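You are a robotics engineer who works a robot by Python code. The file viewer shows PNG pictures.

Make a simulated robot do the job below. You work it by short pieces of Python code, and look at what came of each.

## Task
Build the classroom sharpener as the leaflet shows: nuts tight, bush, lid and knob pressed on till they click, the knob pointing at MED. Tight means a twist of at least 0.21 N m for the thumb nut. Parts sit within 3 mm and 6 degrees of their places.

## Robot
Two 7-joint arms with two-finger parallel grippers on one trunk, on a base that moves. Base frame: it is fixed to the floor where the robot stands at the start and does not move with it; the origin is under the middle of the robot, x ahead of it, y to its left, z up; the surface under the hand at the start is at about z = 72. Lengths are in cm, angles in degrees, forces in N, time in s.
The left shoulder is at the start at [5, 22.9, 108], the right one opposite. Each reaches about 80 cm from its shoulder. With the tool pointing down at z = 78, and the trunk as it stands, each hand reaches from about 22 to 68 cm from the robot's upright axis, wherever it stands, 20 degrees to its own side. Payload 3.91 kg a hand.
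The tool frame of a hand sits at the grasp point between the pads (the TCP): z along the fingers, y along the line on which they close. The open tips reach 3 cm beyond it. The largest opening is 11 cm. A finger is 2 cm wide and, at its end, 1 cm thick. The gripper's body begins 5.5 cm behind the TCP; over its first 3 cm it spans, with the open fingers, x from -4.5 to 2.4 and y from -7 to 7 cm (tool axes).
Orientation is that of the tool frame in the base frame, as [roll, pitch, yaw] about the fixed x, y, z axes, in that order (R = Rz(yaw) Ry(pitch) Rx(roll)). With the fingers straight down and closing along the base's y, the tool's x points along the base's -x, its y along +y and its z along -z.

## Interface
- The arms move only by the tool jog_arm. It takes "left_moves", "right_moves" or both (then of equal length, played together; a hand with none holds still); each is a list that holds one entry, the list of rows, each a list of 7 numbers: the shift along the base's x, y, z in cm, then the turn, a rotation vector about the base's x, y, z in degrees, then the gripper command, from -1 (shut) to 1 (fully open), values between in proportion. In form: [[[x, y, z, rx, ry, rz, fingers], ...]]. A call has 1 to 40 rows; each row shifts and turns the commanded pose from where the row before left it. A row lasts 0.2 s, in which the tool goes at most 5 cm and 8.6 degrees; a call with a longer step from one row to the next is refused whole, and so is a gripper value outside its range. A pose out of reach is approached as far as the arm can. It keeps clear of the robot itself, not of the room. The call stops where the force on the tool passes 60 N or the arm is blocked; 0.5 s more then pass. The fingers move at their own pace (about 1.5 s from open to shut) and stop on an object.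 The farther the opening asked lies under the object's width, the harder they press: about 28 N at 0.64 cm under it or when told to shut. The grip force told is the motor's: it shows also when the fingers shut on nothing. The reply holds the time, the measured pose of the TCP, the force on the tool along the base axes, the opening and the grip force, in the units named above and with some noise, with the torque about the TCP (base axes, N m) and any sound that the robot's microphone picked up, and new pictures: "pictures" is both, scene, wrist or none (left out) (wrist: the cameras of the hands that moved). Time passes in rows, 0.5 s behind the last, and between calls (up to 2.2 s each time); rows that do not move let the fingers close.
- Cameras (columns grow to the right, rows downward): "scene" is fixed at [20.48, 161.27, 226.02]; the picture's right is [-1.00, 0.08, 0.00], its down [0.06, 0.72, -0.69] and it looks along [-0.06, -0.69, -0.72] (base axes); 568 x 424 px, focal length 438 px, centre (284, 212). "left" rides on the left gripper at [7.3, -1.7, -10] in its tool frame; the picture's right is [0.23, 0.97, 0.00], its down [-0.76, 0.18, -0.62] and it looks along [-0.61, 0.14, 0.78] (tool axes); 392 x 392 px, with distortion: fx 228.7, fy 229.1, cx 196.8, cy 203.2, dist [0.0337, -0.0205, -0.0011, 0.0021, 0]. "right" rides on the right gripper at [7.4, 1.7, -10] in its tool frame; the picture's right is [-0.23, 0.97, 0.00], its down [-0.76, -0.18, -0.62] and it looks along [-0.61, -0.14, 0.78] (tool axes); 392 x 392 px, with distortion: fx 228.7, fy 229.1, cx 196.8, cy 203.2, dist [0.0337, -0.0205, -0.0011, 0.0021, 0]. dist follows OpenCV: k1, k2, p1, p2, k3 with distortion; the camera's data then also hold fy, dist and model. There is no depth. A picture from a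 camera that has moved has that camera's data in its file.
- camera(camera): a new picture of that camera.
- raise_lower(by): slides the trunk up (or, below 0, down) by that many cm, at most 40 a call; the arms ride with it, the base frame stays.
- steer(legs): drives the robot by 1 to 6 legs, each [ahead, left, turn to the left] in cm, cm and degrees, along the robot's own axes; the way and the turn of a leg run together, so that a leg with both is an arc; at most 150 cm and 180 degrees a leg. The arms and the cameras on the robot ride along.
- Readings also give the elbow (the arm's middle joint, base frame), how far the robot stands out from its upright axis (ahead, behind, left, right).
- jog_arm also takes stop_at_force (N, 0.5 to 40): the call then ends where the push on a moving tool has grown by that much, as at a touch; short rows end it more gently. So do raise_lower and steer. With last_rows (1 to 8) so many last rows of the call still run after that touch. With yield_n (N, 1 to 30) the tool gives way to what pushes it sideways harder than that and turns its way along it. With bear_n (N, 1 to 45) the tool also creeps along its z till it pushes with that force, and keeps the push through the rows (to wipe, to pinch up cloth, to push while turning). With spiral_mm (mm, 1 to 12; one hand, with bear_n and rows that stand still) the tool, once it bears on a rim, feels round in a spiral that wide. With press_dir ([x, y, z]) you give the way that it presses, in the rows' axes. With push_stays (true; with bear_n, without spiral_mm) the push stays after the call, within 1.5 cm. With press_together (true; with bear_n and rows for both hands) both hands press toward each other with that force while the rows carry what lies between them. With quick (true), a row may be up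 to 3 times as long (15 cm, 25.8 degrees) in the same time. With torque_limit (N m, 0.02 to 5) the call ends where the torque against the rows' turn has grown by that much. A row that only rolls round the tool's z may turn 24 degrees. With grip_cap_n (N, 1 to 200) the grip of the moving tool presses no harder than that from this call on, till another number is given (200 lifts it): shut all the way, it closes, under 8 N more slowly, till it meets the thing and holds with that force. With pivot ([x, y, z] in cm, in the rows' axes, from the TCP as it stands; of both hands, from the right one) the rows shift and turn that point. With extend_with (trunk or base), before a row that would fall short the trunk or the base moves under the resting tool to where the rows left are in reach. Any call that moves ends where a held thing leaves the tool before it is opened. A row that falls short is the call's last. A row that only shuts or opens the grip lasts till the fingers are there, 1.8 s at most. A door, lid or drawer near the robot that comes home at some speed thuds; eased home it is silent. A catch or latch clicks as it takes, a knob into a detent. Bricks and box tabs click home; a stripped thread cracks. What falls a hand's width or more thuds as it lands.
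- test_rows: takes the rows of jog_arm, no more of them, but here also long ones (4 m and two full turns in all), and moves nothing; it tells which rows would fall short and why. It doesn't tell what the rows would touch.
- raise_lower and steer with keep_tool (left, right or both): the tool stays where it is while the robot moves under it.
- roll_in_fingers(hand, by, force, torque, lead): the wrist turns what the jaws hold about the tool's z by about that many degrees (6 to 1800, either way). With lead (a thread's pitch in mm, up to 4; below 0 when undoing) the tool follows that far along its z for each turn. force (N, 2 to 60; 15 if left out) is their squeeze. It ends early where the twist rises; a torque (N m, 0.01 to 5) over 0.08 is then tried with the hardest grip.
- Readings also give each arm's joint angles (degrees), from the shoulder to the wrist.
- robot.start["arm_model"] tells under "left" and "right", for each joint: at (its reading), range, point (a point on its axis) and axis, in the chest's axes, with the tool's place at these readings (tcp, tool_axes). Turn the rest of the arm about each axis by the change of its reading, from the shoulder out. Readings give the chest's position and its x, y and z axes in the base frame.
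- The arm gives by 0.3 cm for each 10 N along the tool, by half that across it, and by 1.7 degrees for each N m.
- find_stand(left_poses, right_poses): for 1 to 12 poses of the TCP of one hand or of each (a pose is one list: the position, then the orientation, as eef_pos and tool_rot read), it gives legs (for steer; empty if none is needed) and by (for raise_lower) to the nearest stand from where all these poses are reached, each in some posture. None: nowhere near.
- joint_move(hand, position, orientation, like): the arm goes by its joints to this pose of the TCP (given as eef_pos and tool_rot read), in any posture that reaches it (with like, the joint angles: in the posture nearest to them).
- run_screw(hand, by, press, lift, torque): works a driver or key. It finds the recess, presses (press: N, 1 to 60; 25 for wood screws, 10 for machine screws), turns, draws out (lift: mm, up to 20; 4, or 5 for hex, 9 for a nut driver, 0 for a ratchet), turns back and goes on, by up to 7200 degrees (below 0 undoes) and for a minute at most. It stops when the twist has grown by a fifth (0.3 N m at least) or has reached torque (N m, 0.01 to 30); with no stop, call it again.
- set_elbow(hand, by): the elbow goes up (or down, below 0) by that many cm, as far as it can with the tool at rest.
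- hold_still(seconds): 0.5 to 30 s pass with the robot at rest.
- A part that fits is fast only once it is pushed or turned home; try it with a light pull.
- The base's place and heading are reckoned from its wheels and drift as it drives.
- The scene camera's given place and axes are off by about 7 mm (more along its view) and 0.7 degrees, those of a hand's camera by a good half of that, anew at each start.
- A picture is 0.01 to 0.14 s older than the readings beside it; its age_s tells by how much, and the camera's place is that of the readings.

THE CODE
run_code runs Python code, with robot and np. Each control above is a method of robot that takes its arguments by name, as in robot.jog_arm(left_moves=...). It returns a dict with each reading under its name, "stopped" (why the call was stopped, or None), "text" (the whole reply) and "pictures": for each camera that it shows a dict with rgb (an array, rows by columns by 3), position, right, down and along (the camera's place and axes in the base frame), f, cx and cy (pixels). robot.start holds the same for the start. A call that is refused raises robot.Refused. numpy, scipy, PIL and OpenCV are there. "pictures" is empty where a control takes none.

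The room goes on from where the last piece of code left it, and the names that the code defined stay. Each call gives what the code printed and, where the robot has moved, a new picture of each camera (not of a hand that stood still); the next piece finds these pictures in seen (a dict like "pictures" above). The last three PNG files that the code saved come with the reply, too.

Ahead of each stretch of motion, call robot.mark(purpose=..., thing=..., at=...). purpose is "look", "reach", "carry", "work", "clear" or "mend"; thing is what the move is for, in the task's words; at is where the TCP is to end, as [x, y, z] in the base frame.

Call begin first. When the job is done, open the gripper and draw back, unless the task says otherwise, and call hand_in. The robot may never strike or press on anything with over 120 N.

Request:
begin()

```text
The code runs in /workdir/runs/start0.
clock: 0.0
left_eef_pos: [30.51, 61.74, 104.26]
left_tool_rot: [179.9, 0.2, 179.9]
left_contact_force: [-0.2, 0.1, 0.3]
left_torque: [-0.02, -0.02, 0.01]
left_gripper_width: 11.0
left_gripper_force: 0.1
left_joint angles: [140.7, 15.9, 108.7, 81.3, 33.7, 73.3, 100.5]
left_elbow: [24.05, 33.27, 130.25]
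right_eef_pos: [48.4, -7.06, 105.38]
right_tool_rot: [180.0, 0.0, -180.0]
right_contact_force: [-0.1, 0.5, -0.2]
right_torque: [0.02, -0.03, 0.0]
right_gripper_width: 11.0
right_gripper_force: 0.1
right_joint angles: [106.2, 20.7, -83.4, 81.0, -76.5, 104.3, -117.0]
right_elbow: [33.38, -31.85, 116.18]
trunk travel left (down, up): [-30.0, 20.3]
robot x, y, heading: [-0.49, -0.21, 0.0]
stands out: [52.9, 29.5, 68.8, 38.4]
chest position: [-0.01, 0.14, 108.03]
chest axes: [[1.0, 0.0, 0.0], [0.0, 1.0, 0.0], [0.0, 0.0, 1.0]]
at 0 s; pictures: scene, right, left
```

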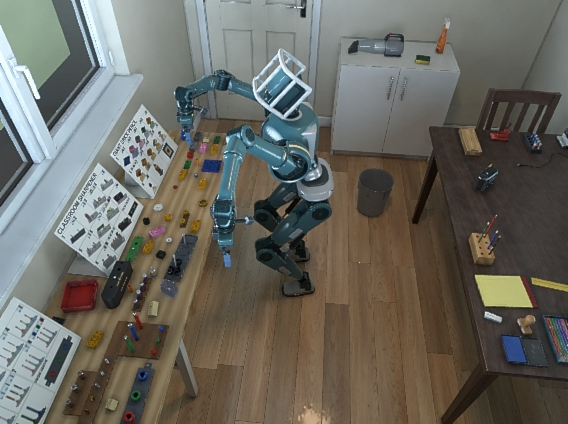

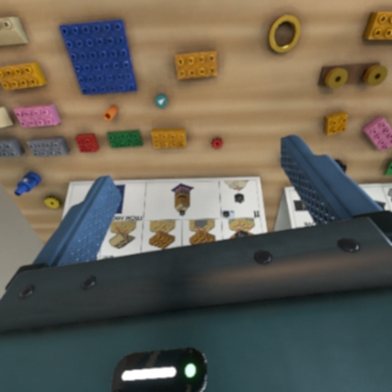

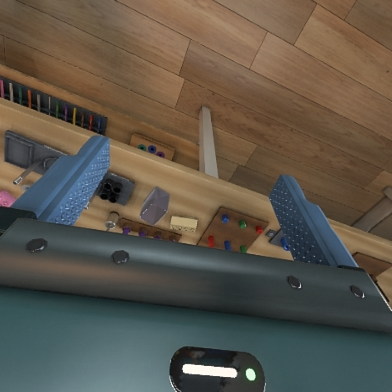

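```python
from PIL import Image
import cv2, json
print(robot.start.keys())
for k,v in robot.start.items():
    if k not in('pictures','text'): print(k,v)
P=robot.start['pictures']
for c,p in P.items():
    print(c,{k:v for k,v in p.items() if k!='rgb'})
im=Image.fromarray(P['scene']['rgb'])
im.crop((0,90,250,424)).resize((1000,1336),Image.LANCZOS).save('a.png')
Image.fromarray(P['left']['rgb']).resize((1176,1176),Image.LANCZOS).save('b.png')
Image.fromarray(P['right']['rgb']).resize((1176,1176),Image.LANCZOS).save('c.png')
```

```text
dict_keys(['stopped', 'text', 'clock', 'left_eef_pos', 'left_tool_rot', 'left_contact_force', 'left_torque', 'left_gripper_width', 'left_gripper_force', 'left_joint angles', 'left_elbow', 'right_eef_pos', 'right_tool_rot', 'right_contact_force', 'right_torque', 'right_gripper_width', 'right_gripper_force', 'right_joint angles', 'right_elbow', 'trunk travel left (down, up)', 'robot x, y, heading', 'stands out', 'chest position', 'chest axes', 'pictures', 'arm_model'])
stopped None
clock 0.0
left_eef_pos [30.51, 61.74, 104.26]
left_tool_rot [179.9, 0.2, 179.9]
left_contact_force [-0.2, 0.1, 0.3]
left_torque [-0.02, -0.02, 0.01]
left_gripper_width 11.0
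left_gripper_force 0.1
left_joint angles [140.7, 15.9, 108.7, 81.3, 33.7, 73.3, 100.5]
left_elbow [24.05, 33.27, 130.25]
right_eef_pos [48.4, -7.06, 105.38]
right_tool_rot [180.0, 0.0, -180.0]
right_contact_force [-0.1, 0.5, -0.2]
right_torque [0.02, -0.03, 0.0]
right_gripper_width 11.0
right_gripper_force 0.1
right_joint angles [106.2, 20.7, -83.4, 81.0, -76.5, 104.3, -117.0]
right_elbow [33.38, -31.85, 116.18]
trunk travel left (down, up) [-30.0, 20.3]
robot x, y, heading [-0.49, -0.21, 0.0]
stands out [52.9, 29.5, 68.8, 38.4]
chest position [-0.01, 0.14, 108.03]
chest axes [[1.0, 0.0, 0.0], [0.0, 1.0, 0.0], [0.0, 0.0, 1.0]]
arm_model {'left': {'at': [140.72, 15.89, 108.74, 81.29, 33.74, 73.25, 100.49], 'range': [[-66.0, 170.0], [-23.0, 147.0], [-147.0, 147.0], [2.0, 144.0], [-164.0, 164.0], [-115.0, 115.0], [-172.0, 172.0]], 'point': [[5.0, 16.46, 0.0], [5.0, 22.9, 0.0], [10.66, 25.45, 6.92], [24.05, 33.21, 22.27], [26.91, 42.51, 21.11], [30.5, 61.72, 15.26], [30.51, 61.73, 9.76]], 'axis': [[0.0, -1.0, 0.0], [-0.774, 0.0, 0.6331], [-0.609, -0.2737, -0.7445], [-0.7887, 0.3091, 0.5315], [-0.1759, -0.9417, 0.2867], [-0.9831, 0.1833, -0.0008], [-0.0011, -0.0013, 1.0]], 'slides': [False, False, False, False, False, False, False], 'tcp': [30.52, 61.75, -3.74], 'tool_axes': [[-1.0, 0.0012, -0.0011], [0.0012, 1.0, 0.0013], [0.0011, 0.0013, -1.0]]}, 'right': {'at': [106.25, 20.66, -83.35, 80.98, -76.51, 104.3, -117.04], 'range': [[-66.0, 170.0], [-23.0, 147.0], [-147.0, 147.0], [2.0, 144.0], [-164.0, 164.0], [-115.0, 115.0], [-172.0, 172.0]], 'point': [[5.0, -16.46, 0.0], [5.0, -22.9, 0.0], [13.35, -26.18, 2.43], [33.46, -31.98, 8.53], [39.37, -24.69, 11.36], [48.37, -7.09, 16.42], [48.37, -7.09, 10.92]], 'axis': [[0.0, -1.0, 0.0], [0.2798, 0.0, -0.9601], [0.8983, -0.3529, 0.2618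], [-0.3171, -0.1083, 0.9422], [0.4411, 0.8626, 0.2476], [-0.8904, 0.4552, 0.0001], [0.0002, 0.0007, -1.0]], 'slides': [False, False, False, False, False, False, False], 'tcp': [48.37, -7.08, -2.58], 'tool_axes': [[-1.0, 0.0006, -0.0002], [0.0006, 1.0, 0.0007], [0.0002, 0.0007, -1.0]]}}
scene {'position': array([ 20.48, 161.27, 226.02]), 'right': array([-0.9968,  0.0805,  0.    ]), 'down': array([ 0.0581,  0.7198, -0.6917]), 'along': array([-0.0557, -0.6895, -0.7221]), 'f': 438.4, 'cx': 284.0, 'cy': 212.0, 'age_s': 0.037}
right {'position': array([ 40.95,  -5.34, 115.39]), 'right': array([2.279e-01, 9.737e-01, 8.000e-04]), 'down': array([ 0.762 , -0.1789,  0.6224]), 'along': array([ 0.6062, -0.1413, -0.7826]), 'f': 228.7, 'cx': 196.8, 'cy': 203.2, 'fy': 229.1, 'dist': array([ 0.0337, -0.0205, -0.0011,  0.0021,  0.    ]), 'model': 'radial', 'age_s': 0.047}
left {'position': array([ 23.13,  59.93, 114.2 ]), 'right': array([-0.2262,  0.9741,  0.0024]), 'down': array([0.7622, 0.1755, 0.6231]), 'along': array([ 0.6065,  0.1428, -0.7821]), 'f': 228.7, 'cx': 196.8, 'cy': 203.2, 'fy': 229.1, 'dist': array([ 0.0337, -0.0205, -0.0011,  0.0021,  0.    ]), 'model': 'radial', 'age_s': 0.016}
at 0 s; pictures: a.png, b.png, c.png
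```

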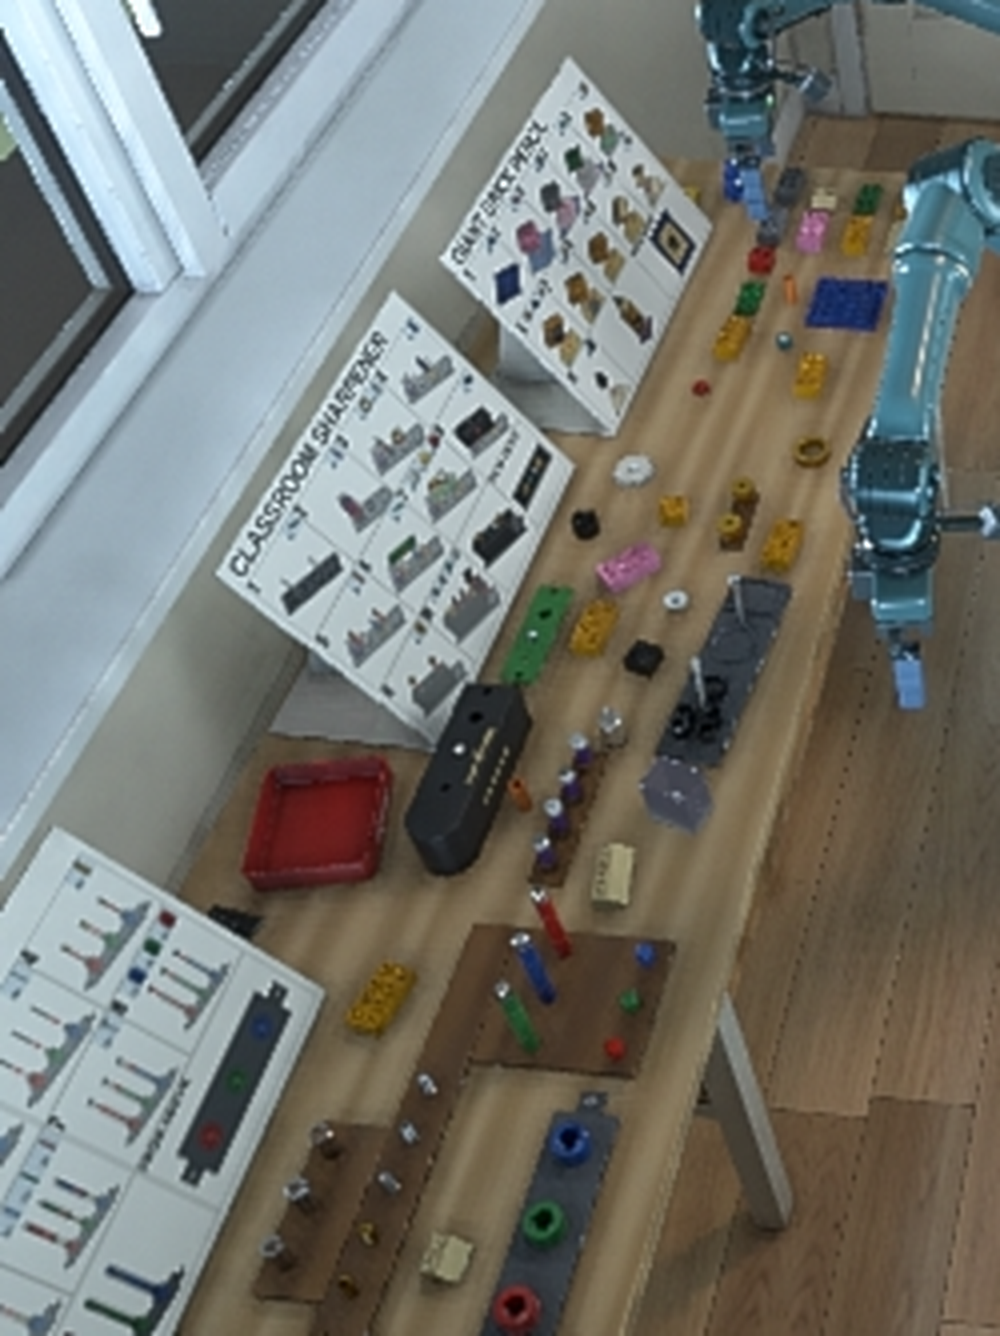

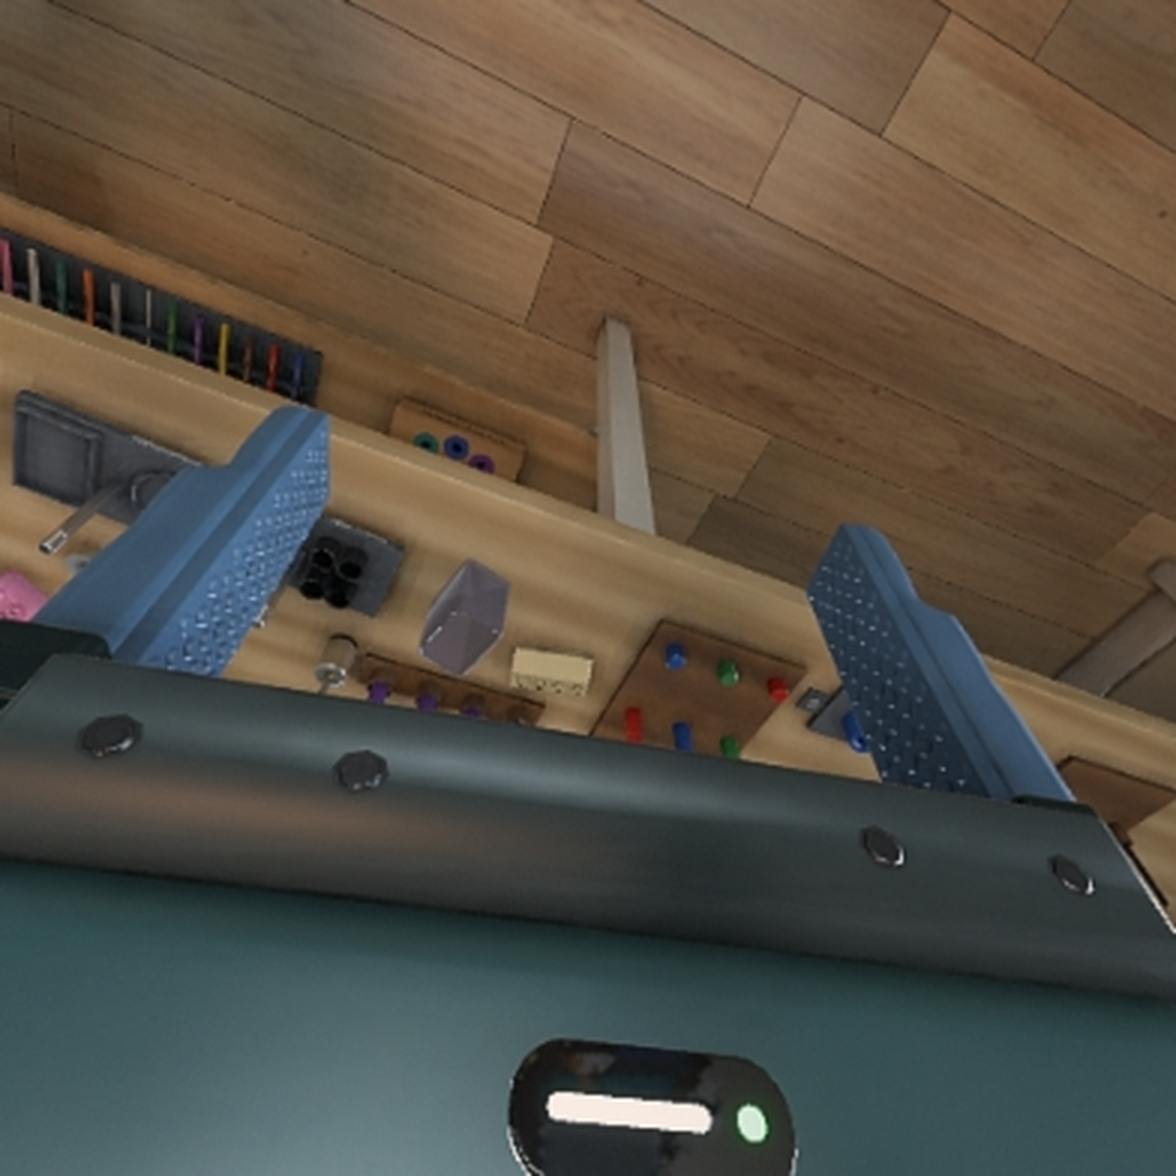

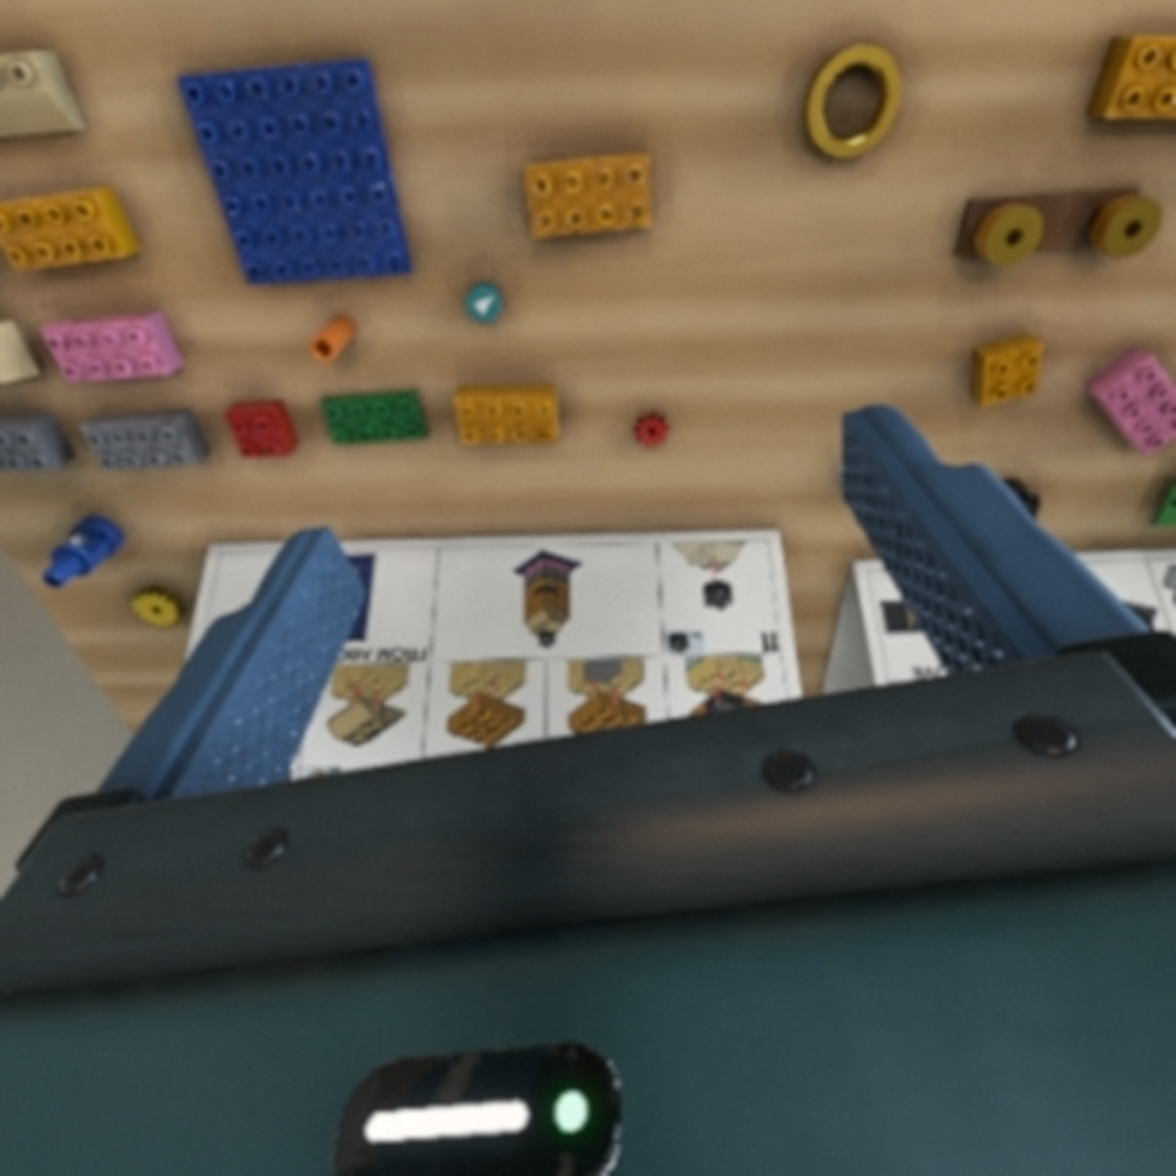

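```python
from scipy.spatial.transform import Rotation as Ro
from PIL import ImageDraw
def K(p):
    return np.array([[p['f'],0,p['cx']],[0,p.get('fy',p['f']),p['cy']],[0,0,1.]])
def D(p):
    return np.array(p['dist'],float) if 'dist' in p and p['dist'] is not None else np.zeros(5)
def Rc(p):
    M=np.array([p['right'],p['down'],p['along']],float)
    u,s,vt=np.linalg.svd(M); return u@vt
def proj(p,X):
    X=np.asarray(X,float); sh=X.shape[:-1]
    c=(X.reshape(-1,3)-p['position'])@Rc(p).T
    z=np.where(c[:,2]>1e-3,c[:,2],1e-3)
    x=c[:,0]/z;y=c[:,1]/z
    k1,k2,p1,p2,k3=D(p); r2=np.minimum(x*x+y*y,2.5)
    f=1+k1*r2+k2*r2**2+k3*r2**3
    xd=x*f+2*p1*x*y+p2*(r2+2*x*x); yd=y*f+p1*(r2+2*y*y)+2*p2*x*y
    k=K(p)
    return np.stack([k[0,0]*xd+k[0,2],k[1,1]*yd+k[1,2]],-1).reshape(*sh,2)
def ray(p,uv):
    n=cv2.undistortPoints(np.array(uv,float).reshape(-1,1,2),K(p),D(p)).reshape(-1,2)
    d=np.c_[n,np.ones(len(n))]@Rc(p)
    d/=np.linalg.norm(d,axis=1,keepdims=True)
    return d if np.ndim(uv)>1 else d[0]
def onz(p,uv,z):
    d=ray(p,uv); t=(z-p['position'][2])/d[...,2]
    return p['position']+d*(t[...,None] if np.ndim(t) else t)
def tri(obs):
    A=np.zeros((3,3));b=np.zeros(3)
    for p,uv in obs:
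        d=ray(p,uv);M=np.eye(3)-np.outer(d,d);A+=M;b+=M@p['position']
    X=np.linalg.solve(A,b)
    return X,[np.round(proj(p,X)-uv,1) for p,uv in obs]
def ortho(p,z,x0,x1,y0,y1,s=10,grid=5):
    # picture: up=+x, left=+y
    xs=x1-np.arange(int((x1-x0)*s))/s; ys=y1-np.arange(int((y1-y0)*s))/s
    X,Y=np.meshgrid(xs,ys,indexing='ij')
    uv=proj(p,np.stack([X,Y,np.full_like(X,z)],-1)).astype(np.float32)
    im=Image.fromarray(cv2.remap(p['rgb'],uv[...,0],uv[...,1],cv2.INTER_CUBIC))
    if grid:
        d=ImageDraw.Draw(im,'RGBA')
        for x in np.arange(np.ceil(x0/grid)*grid,x1,grid):
            d.line([(0,(x1-x)*s),(im.width,(x1-x)*s)],fill=(255,255,255,50)); d.text((2,(x1-x)*s),f'{x:g}',fill=(255,255,0))
        for y in np.arange(np.ceil(y0/grid)*grid,y1,grid):
            d.line([((y1-y)*s,0),((y1-y)*s,im.height)],fill=(255,255,255,50)); d.text(((y1-y)*s+2,2),f'{y:g}',fill=(255,255,0))
    return im
def avg(cam,n=8):
    ps=[robot.camera(camera=cam)['pictures'][cam] for _ in range(n)]
    q=dict(ps[-1]); q['rgb']=np.clip(np.mean([x['rgb'].astype(float) for x in ps],0)+.5,0,255).astype(np.uint8)
    for k in('position','right','down','along'): q[k]=np.mean([x[k] for x in ps],0)
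    return q
r=robot.camera(camera='scene'); print(r.keys(), r['text'])
S0=avg('scene',8)
print(robot.camera(camera='scene')['text'])
ortho(S0,72,20,100,-40,110,s=10).save('a.png')
Image.fromarray(S0['rgb']).crop((45,155,155,285)).resize((1100,1300),Image.BICUBIC).save('b.png')
Image.fromarray(S0['rgb']).crop((95,190,215,330)).resize((1200,1400),Image.BICUBIC).save('c.png')
```

```text
dict_keys(['stopped', 'text', 'taken', 'pictures']) taken
taken
at 0 s; pictures: a.png, b.png, c.png
```

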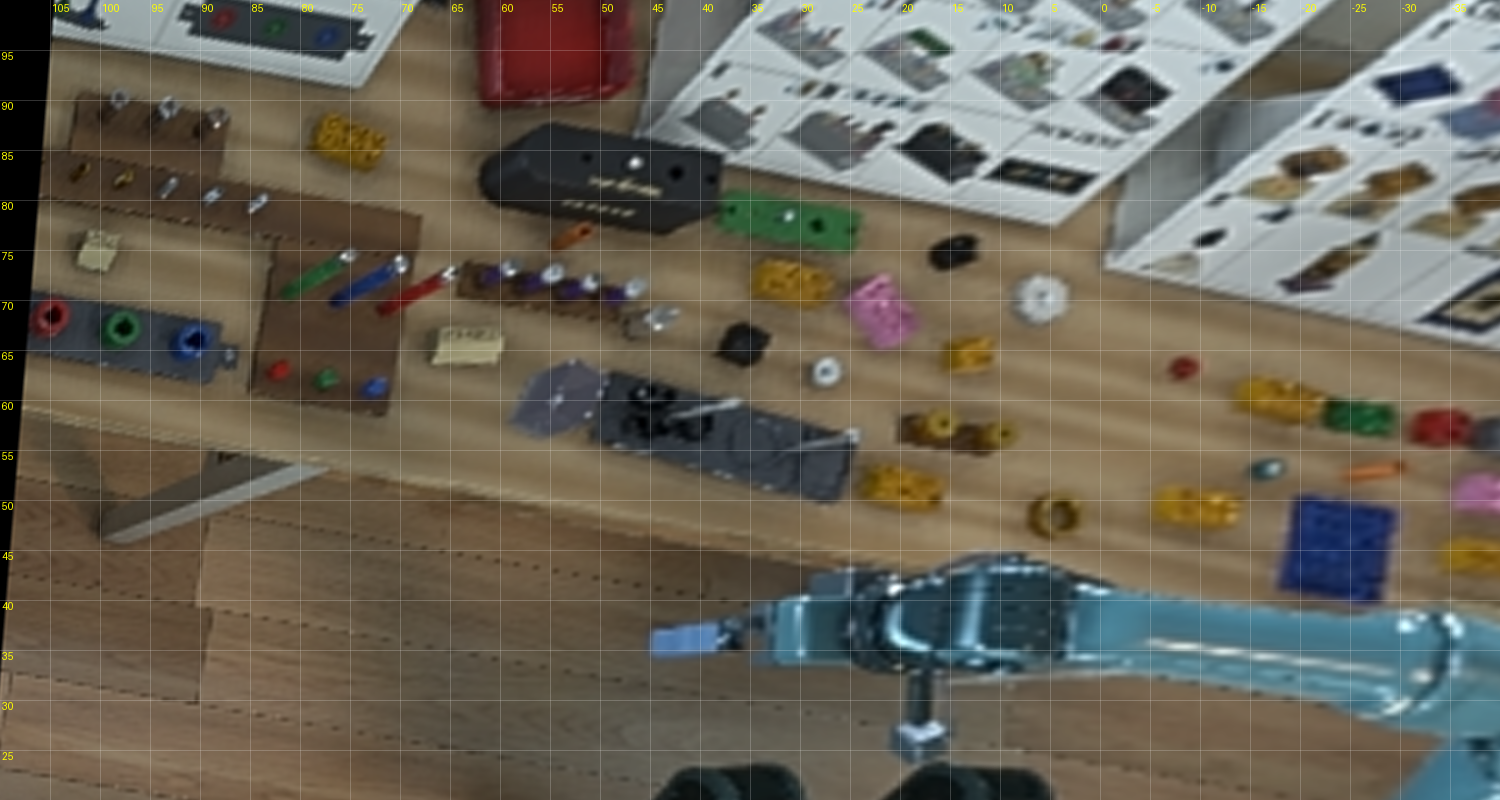

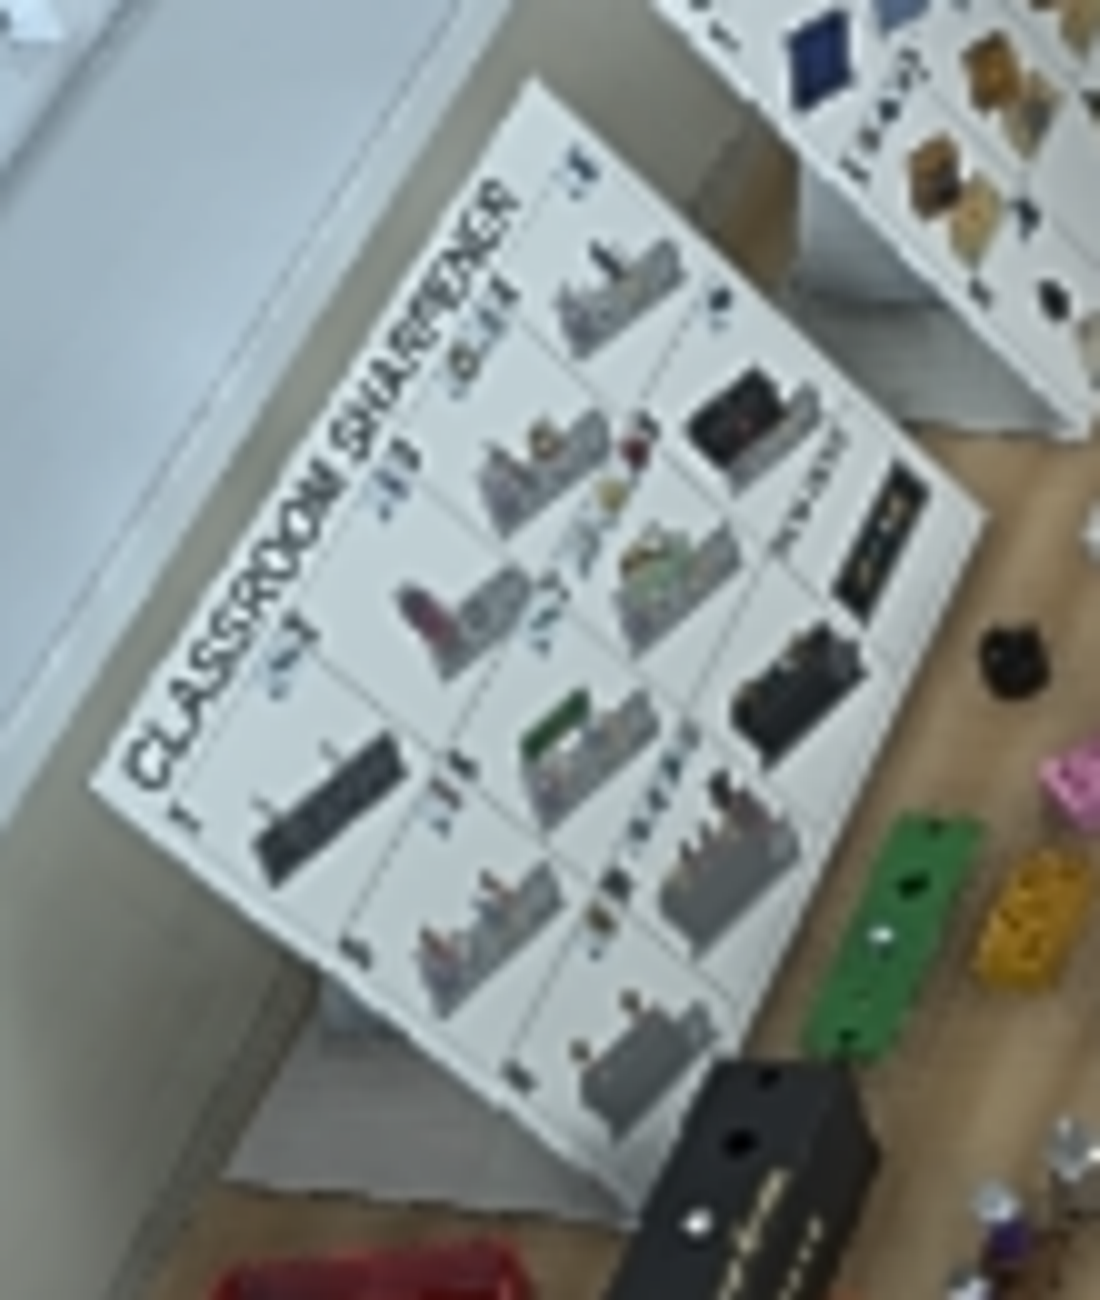

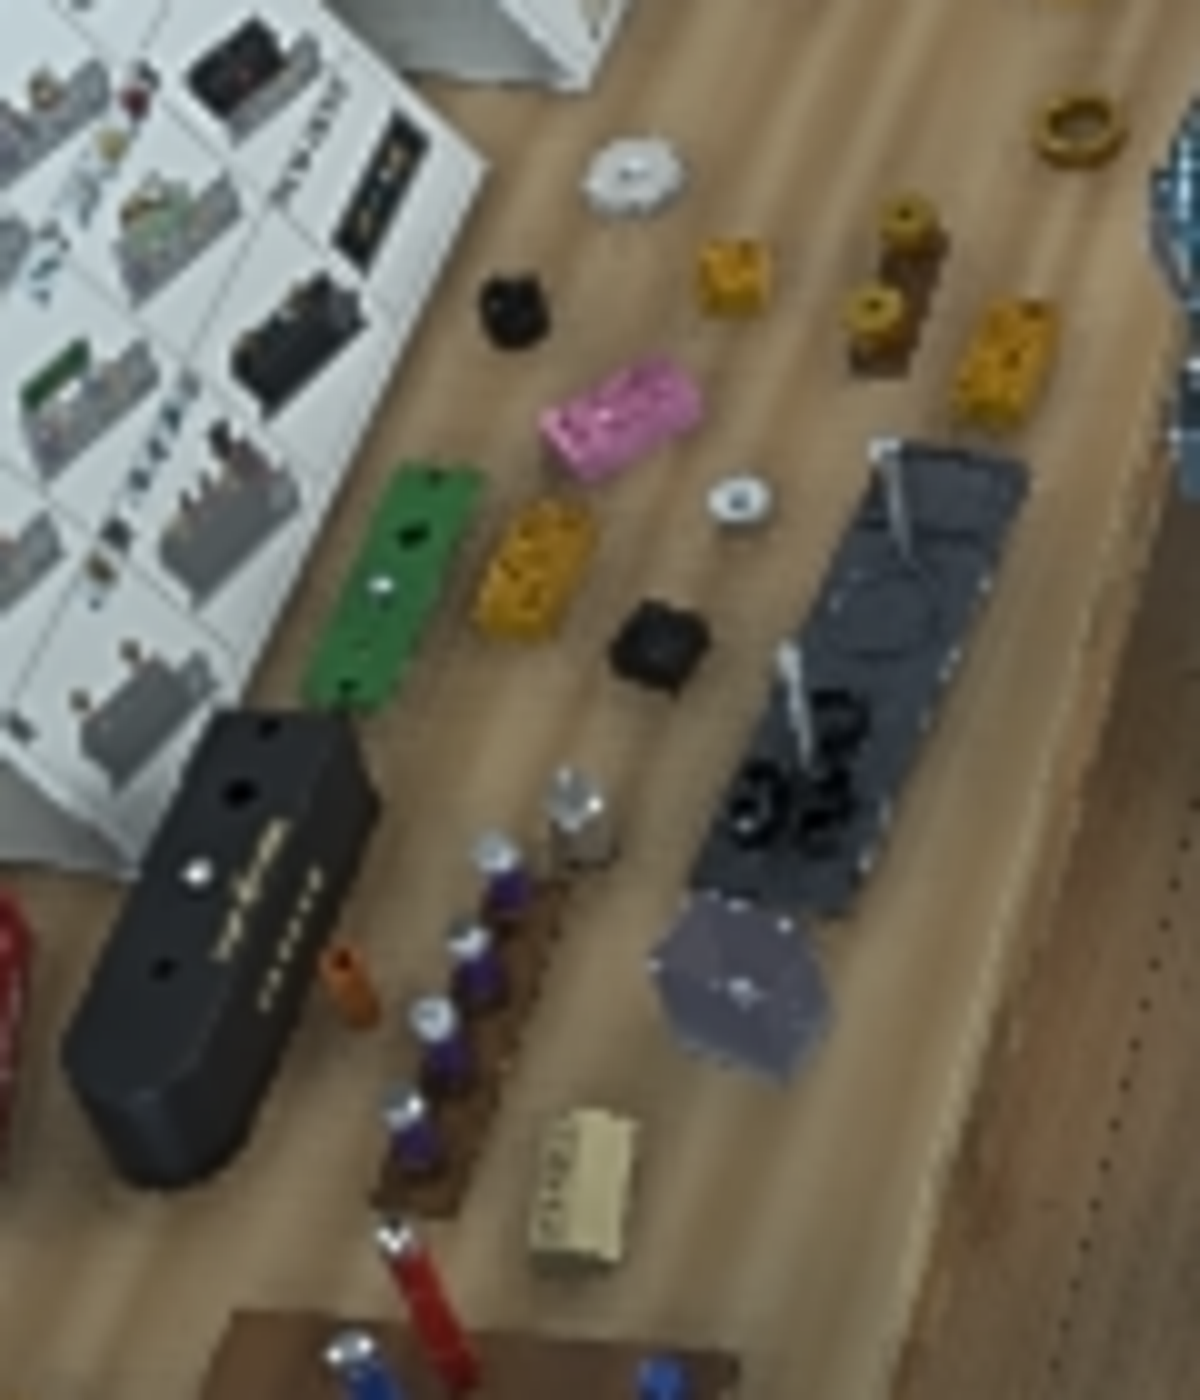

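```python
from scipy.optimize import least_squares
BL=onz(S0,(108.6,277.8),72.3);BR=onz(S0,(143.7,206.4),72.3)
e=(BL-BR);print(BL,BR,np.linalg.norm(e),np.degrees(np.arctan2(e[0],e[1])));e/=np.linalg.norm(e)
for B,uv in((BL,(54,233.2)),(BR,(98.3,162.3))):
    d=ray(S0,uv);t=((B-S0['position'])@e)/(d@e);T=S0['position']+t*d;print(T,np.linalg.norm(T-B),np.degrees(np.arcsin((T-B)[2]/np.linalg.norm(T-B))))
Image.fromarray(S0['rgb']).crop((150,40,390,330)).resize((1200,1450),Image.BICUBIC).save('a.png')
R0=avg('right',6);L0=avg('left',6)
ortho(R0,72,35,85,-55,35,s=16).save('b.png')
ortho(L0,72,45,85,15,95,s=16).save('c.png')
```

```text
[85.95715543 47.06193005 72.3       ] [77.06114803  5.1490788  72.3       ] 42.84654067616729 11.983199708589172
[99.4401527  44.20016236 99.09251692] 30.130049662806115 62.7765351462414
[91.65225138  2.05211547 98.73022126] 30.348773861095637 60.56137420315523
at 0 s; pictures: a.png, b.png, c.png
```

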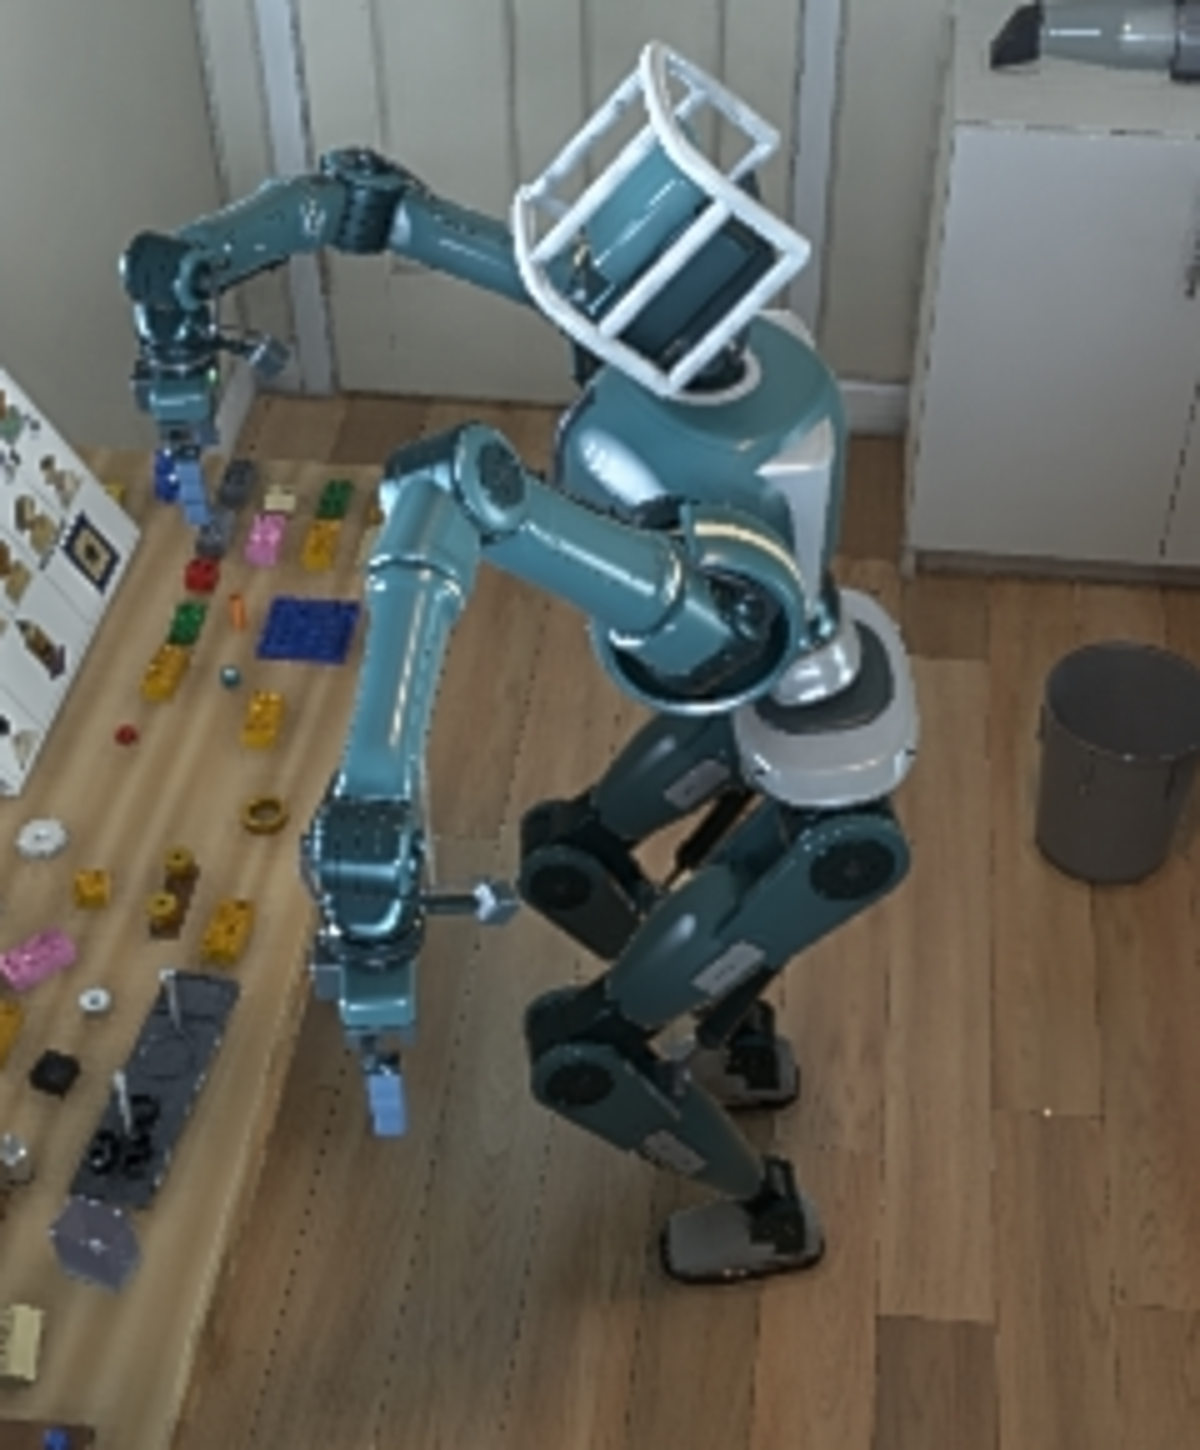

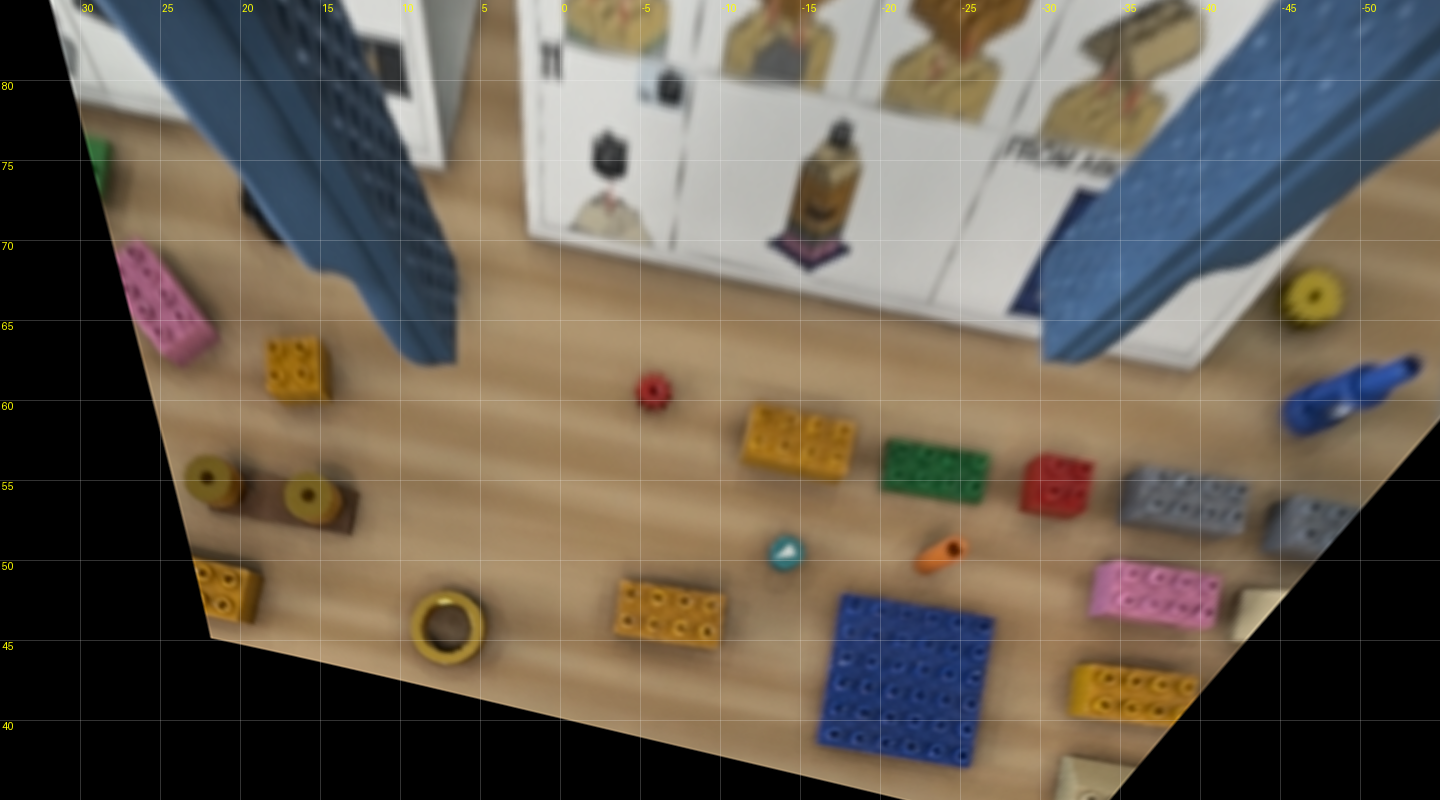

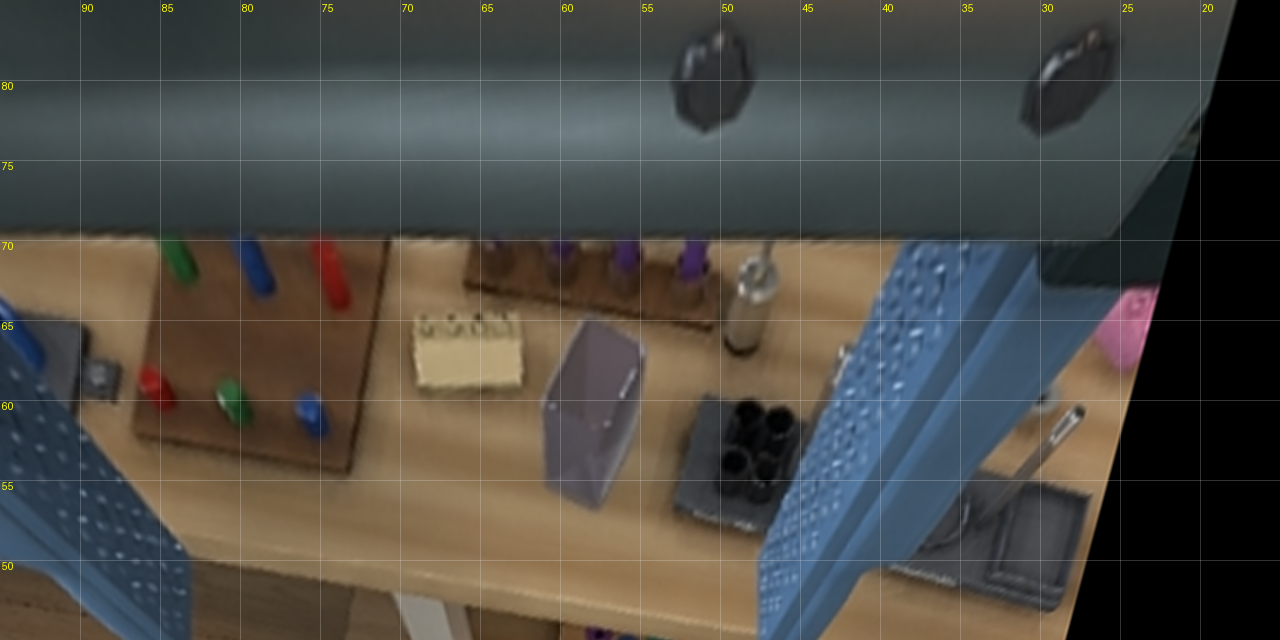

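```python
def corr(p,rv,t):
    q=dict(p);R=Ro.from_rotvec(rv).as_matrix()
    for k in('right','down','along'): q[k]=R@p[k]
    q['position']=p['position']+t;return q
# shared table-level points: (scene-ortho xy) -> (hand-ortho xy)
pairs=[((50.4,-19.4,72.6),(47.8,-17.5)),((49.1,-29.3,72.6),(46.3,-27.1)),((41.3,-17.7,72.6),(38.5,-16.1)),((39.8,-27.7,72.6),(37.1,-25.6)),
((48.3,4.7,72.5),(45.8,7.0)),((63.2,-8.2,72.5),(60.5,-5.8)),((73.2,-0.4,72),(70.3,2.0)),((77.5,4.4,72),(74.5,7.3)),
((58.7,71.5,72.5),(55.6,73.3)),((60.7,85.2,72.5),(57.8,86.7)),((70.3,64.3,72.4),(67.1,66)),((55.8,51,72.4),(53,53)),((49.8,26.6,72.4),(46.9,29.2))]
uv=np.array([proj(S0,[a[0],a[1],72]) for a,b in pairs]);X=np.array([[b[0],b[1],72] for a,b in pairs])
f=lambda x:np.r_[(proj(corr(S0,x[:3],x[3:]),X)-uv).ravel(),x[:3]/0.012*.5,x[3:]/0.7*.5]
s=least_squares(f,np.zeros(6));SC=s.x;print(np.degrees(SC[:3]),SC[3:],np.abs(s.fun).max())
S=corr(S0,SC[:3],SC[3:])
print('leg foot',onz(L0,(204,107),0), onz(S,(192,397),0))
for z in(20,25,30,35,40): print(z,onz(L0,(0,66),z).round(1),onz(L0,(198,143),z).round(1))
print('edge',onz(L0,(0,100),72),onz(L0,(198,171),72),onz(L0,(265,196),72),onz(S,(165,424-4),72))
for z in(30,35,40,45): print('knee',z,onz(S,(255.5,246),z).round(1),onz(S,(254,209),z).round(1))
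print('toe',onz(S,(282,291),2))
```

```text
[0.1003583  0.96253887 0.13108527] [-0.32466976  0.75688048 -0.23602017] 1.1277688484554744
leg foot [53.99792904 70.85938643  0.        ] [56.06786199 73.17121379  0.        ]
20 [51.6 -4.9 20. ] [63.6 70.1 20. ]
25 [50.1 -1.4 25. ] [61.4 69.5 25. ]
30 [48.6  2.  30. ] [59.3 69.  30. ]
35 [47.1  5.5 35. ] [57.1 68.5 35. ]
40 [45.6  8.9 40. ] [55.  67.9 40. ]
edge [41.44979799 29.46220613 72.        ] [47.31367766 65.90956313 72.        ] [50.29887255 82.39865886 72.        ] [ 53.04291664 108.45997619  72.        ]
knee 30 [20.7  1.4 30. ] [ 20.6 -28.3  30. ]
knee 35 [20.7  5.5 35. ] [ 20.6 -23.4  35. ]
knee 40 [20.6  9.6 40. ] [ 20.6 -18.6  40. ]
knee 45 [20.6 13.7 45. ] [ 20.6 -13.7  45. ]
toe [ 5.98839631 14.38948423  2.        ]
at 0 s; pictures: none, as the robot has not moved
```

```python
ST=dict(robot.start)
def upd(r):
    for k,v in r.items():
        if k not in('pictures',): ST[k]=v
    return r
def pos(h): return np.array(ST[h+'_eef_pos'],float)
def rot(h): return Ro.from_euler('xyz',ST[h+'_tool_rot'],degrees=True)
def show(r,hs=('left','right')):
    s=f"t={r.get('clock')} stopped={r['stopped']}"
    for h in hs:
        s+=f"\n {h}: p={r[h+'_eef_pos']} rot={r[h+'_tool_rot']} F={r[h+'_contact_force']} T={r[h+'_torque']} w={r[h+'_gripper_width']} g={r[h+'_gripper_force']} q={r[h+'_joint angles']}"
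    known=set(robot.start.keys())
    for k in r:
        if k not in known: s+=f"\n {k}: {r[k]}"
    print(s)
def leg(x,y,hd):
    x0,y0,h0=ST['robot x, y, heading'];th=np.radians(hd-h0);a=np.radians(h0)+th/2
    d=np.array([x-x0,y-y0]);k=1 if abs(th)<1e-6 else (th/2)/np.sin(th/2)
    return [float(k*(np.cos(a)*d[0]+np.sin(a)*d[1])),float(k*(-np.sin(a)*d[0]+np.cos(a)*d[1])),float(hd-h0)]
robot.mark(purpose='reach',thing='classroom sharpener and its leaflet',at=[57.4,94,104])
r=upd(robot.steer(legs=[leg(17.1,37.8,-9)]));print(r['text'])
```

```text
clock: 4.0
left_eef_pos: [57.49, 93.55, 104.33]
left_tool_rot: [179.9, 0.1, 170.7]
left_contact_force: [-1.2, -0.1, 0.6]
left_torque: [0.02, -0.01, 0.02]
left_gripper_width: 11.0
left_gripper_force: 0.1
left_joint angles: [140.7, 15.9, 108.7, 81.3, 33.7, 73.3, 100.5]
left_elbow: [46.35, 66.39, 130.25]
right_eef_pos: [64.18, 22.76, 105.43]
right_tool_rot: [179.9, 0.0, 170.8]
right_contact_force: [-0.4, -0.2, 0.9]
right_torque: [0.04, -0.01, 0.04]
right_gripper_width: 11.0
right_gripper_force: 0.1
right_joint angles: [106.3, 20.7, -83.4, 81.0, -76.5, 104.3, -117.0]
right_elbow: [45.21, 0.69, 116.54]
trunk travel left (down, up): [-30.0, 20.3]
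robot x, y, heading: [17.48, 37.34, -9.3]
stands out: [53.0, 29.5, 68.7, 38.5]
chest position: [17.56, 37.4, 108.06]
chest axes: [[0.9872, -0.1596, 0.0], [0.1596, 0.9872, 0.0004], [-0.0001, -0.0004, 1.0]]
at 4 s; pictures: scene, right, left
```

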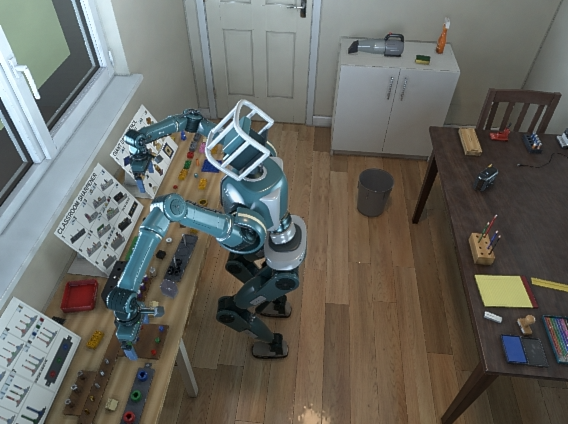

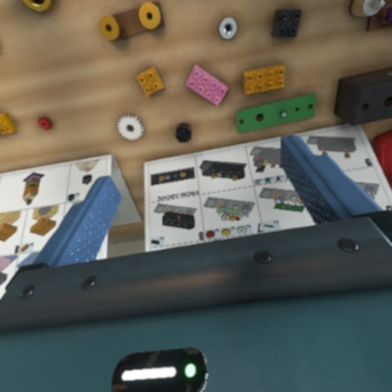

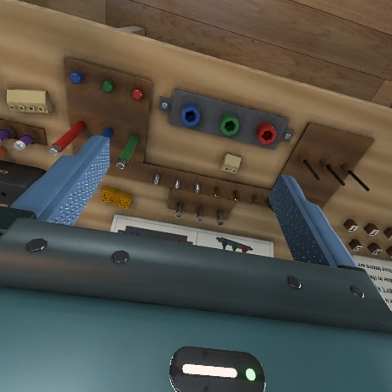

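```python
R1=avg('right',8);L1=avg('left',8)
Image.fromarray(R1['rgb'][:260]).rotate(180).resize((1568,1040),Image.BICUBIC).save('a.png')
Image.fromarray(L1['rgb'][:300]).rotate(180).resize((1568,1200),Image.BICUBIC).save('b.png')
ortho(R1,72,45,90,-15,65,s=18).save('c.png')
print(onz(R1,(145,162),72.2),onz(R1,(359,124),72.2))
```

```text
[74.5365456   6.64703026 72.2       ] [83.07163963 47.82776459 72.2       ]
at 4 s; pictures: a.png, b.png, c.png
```

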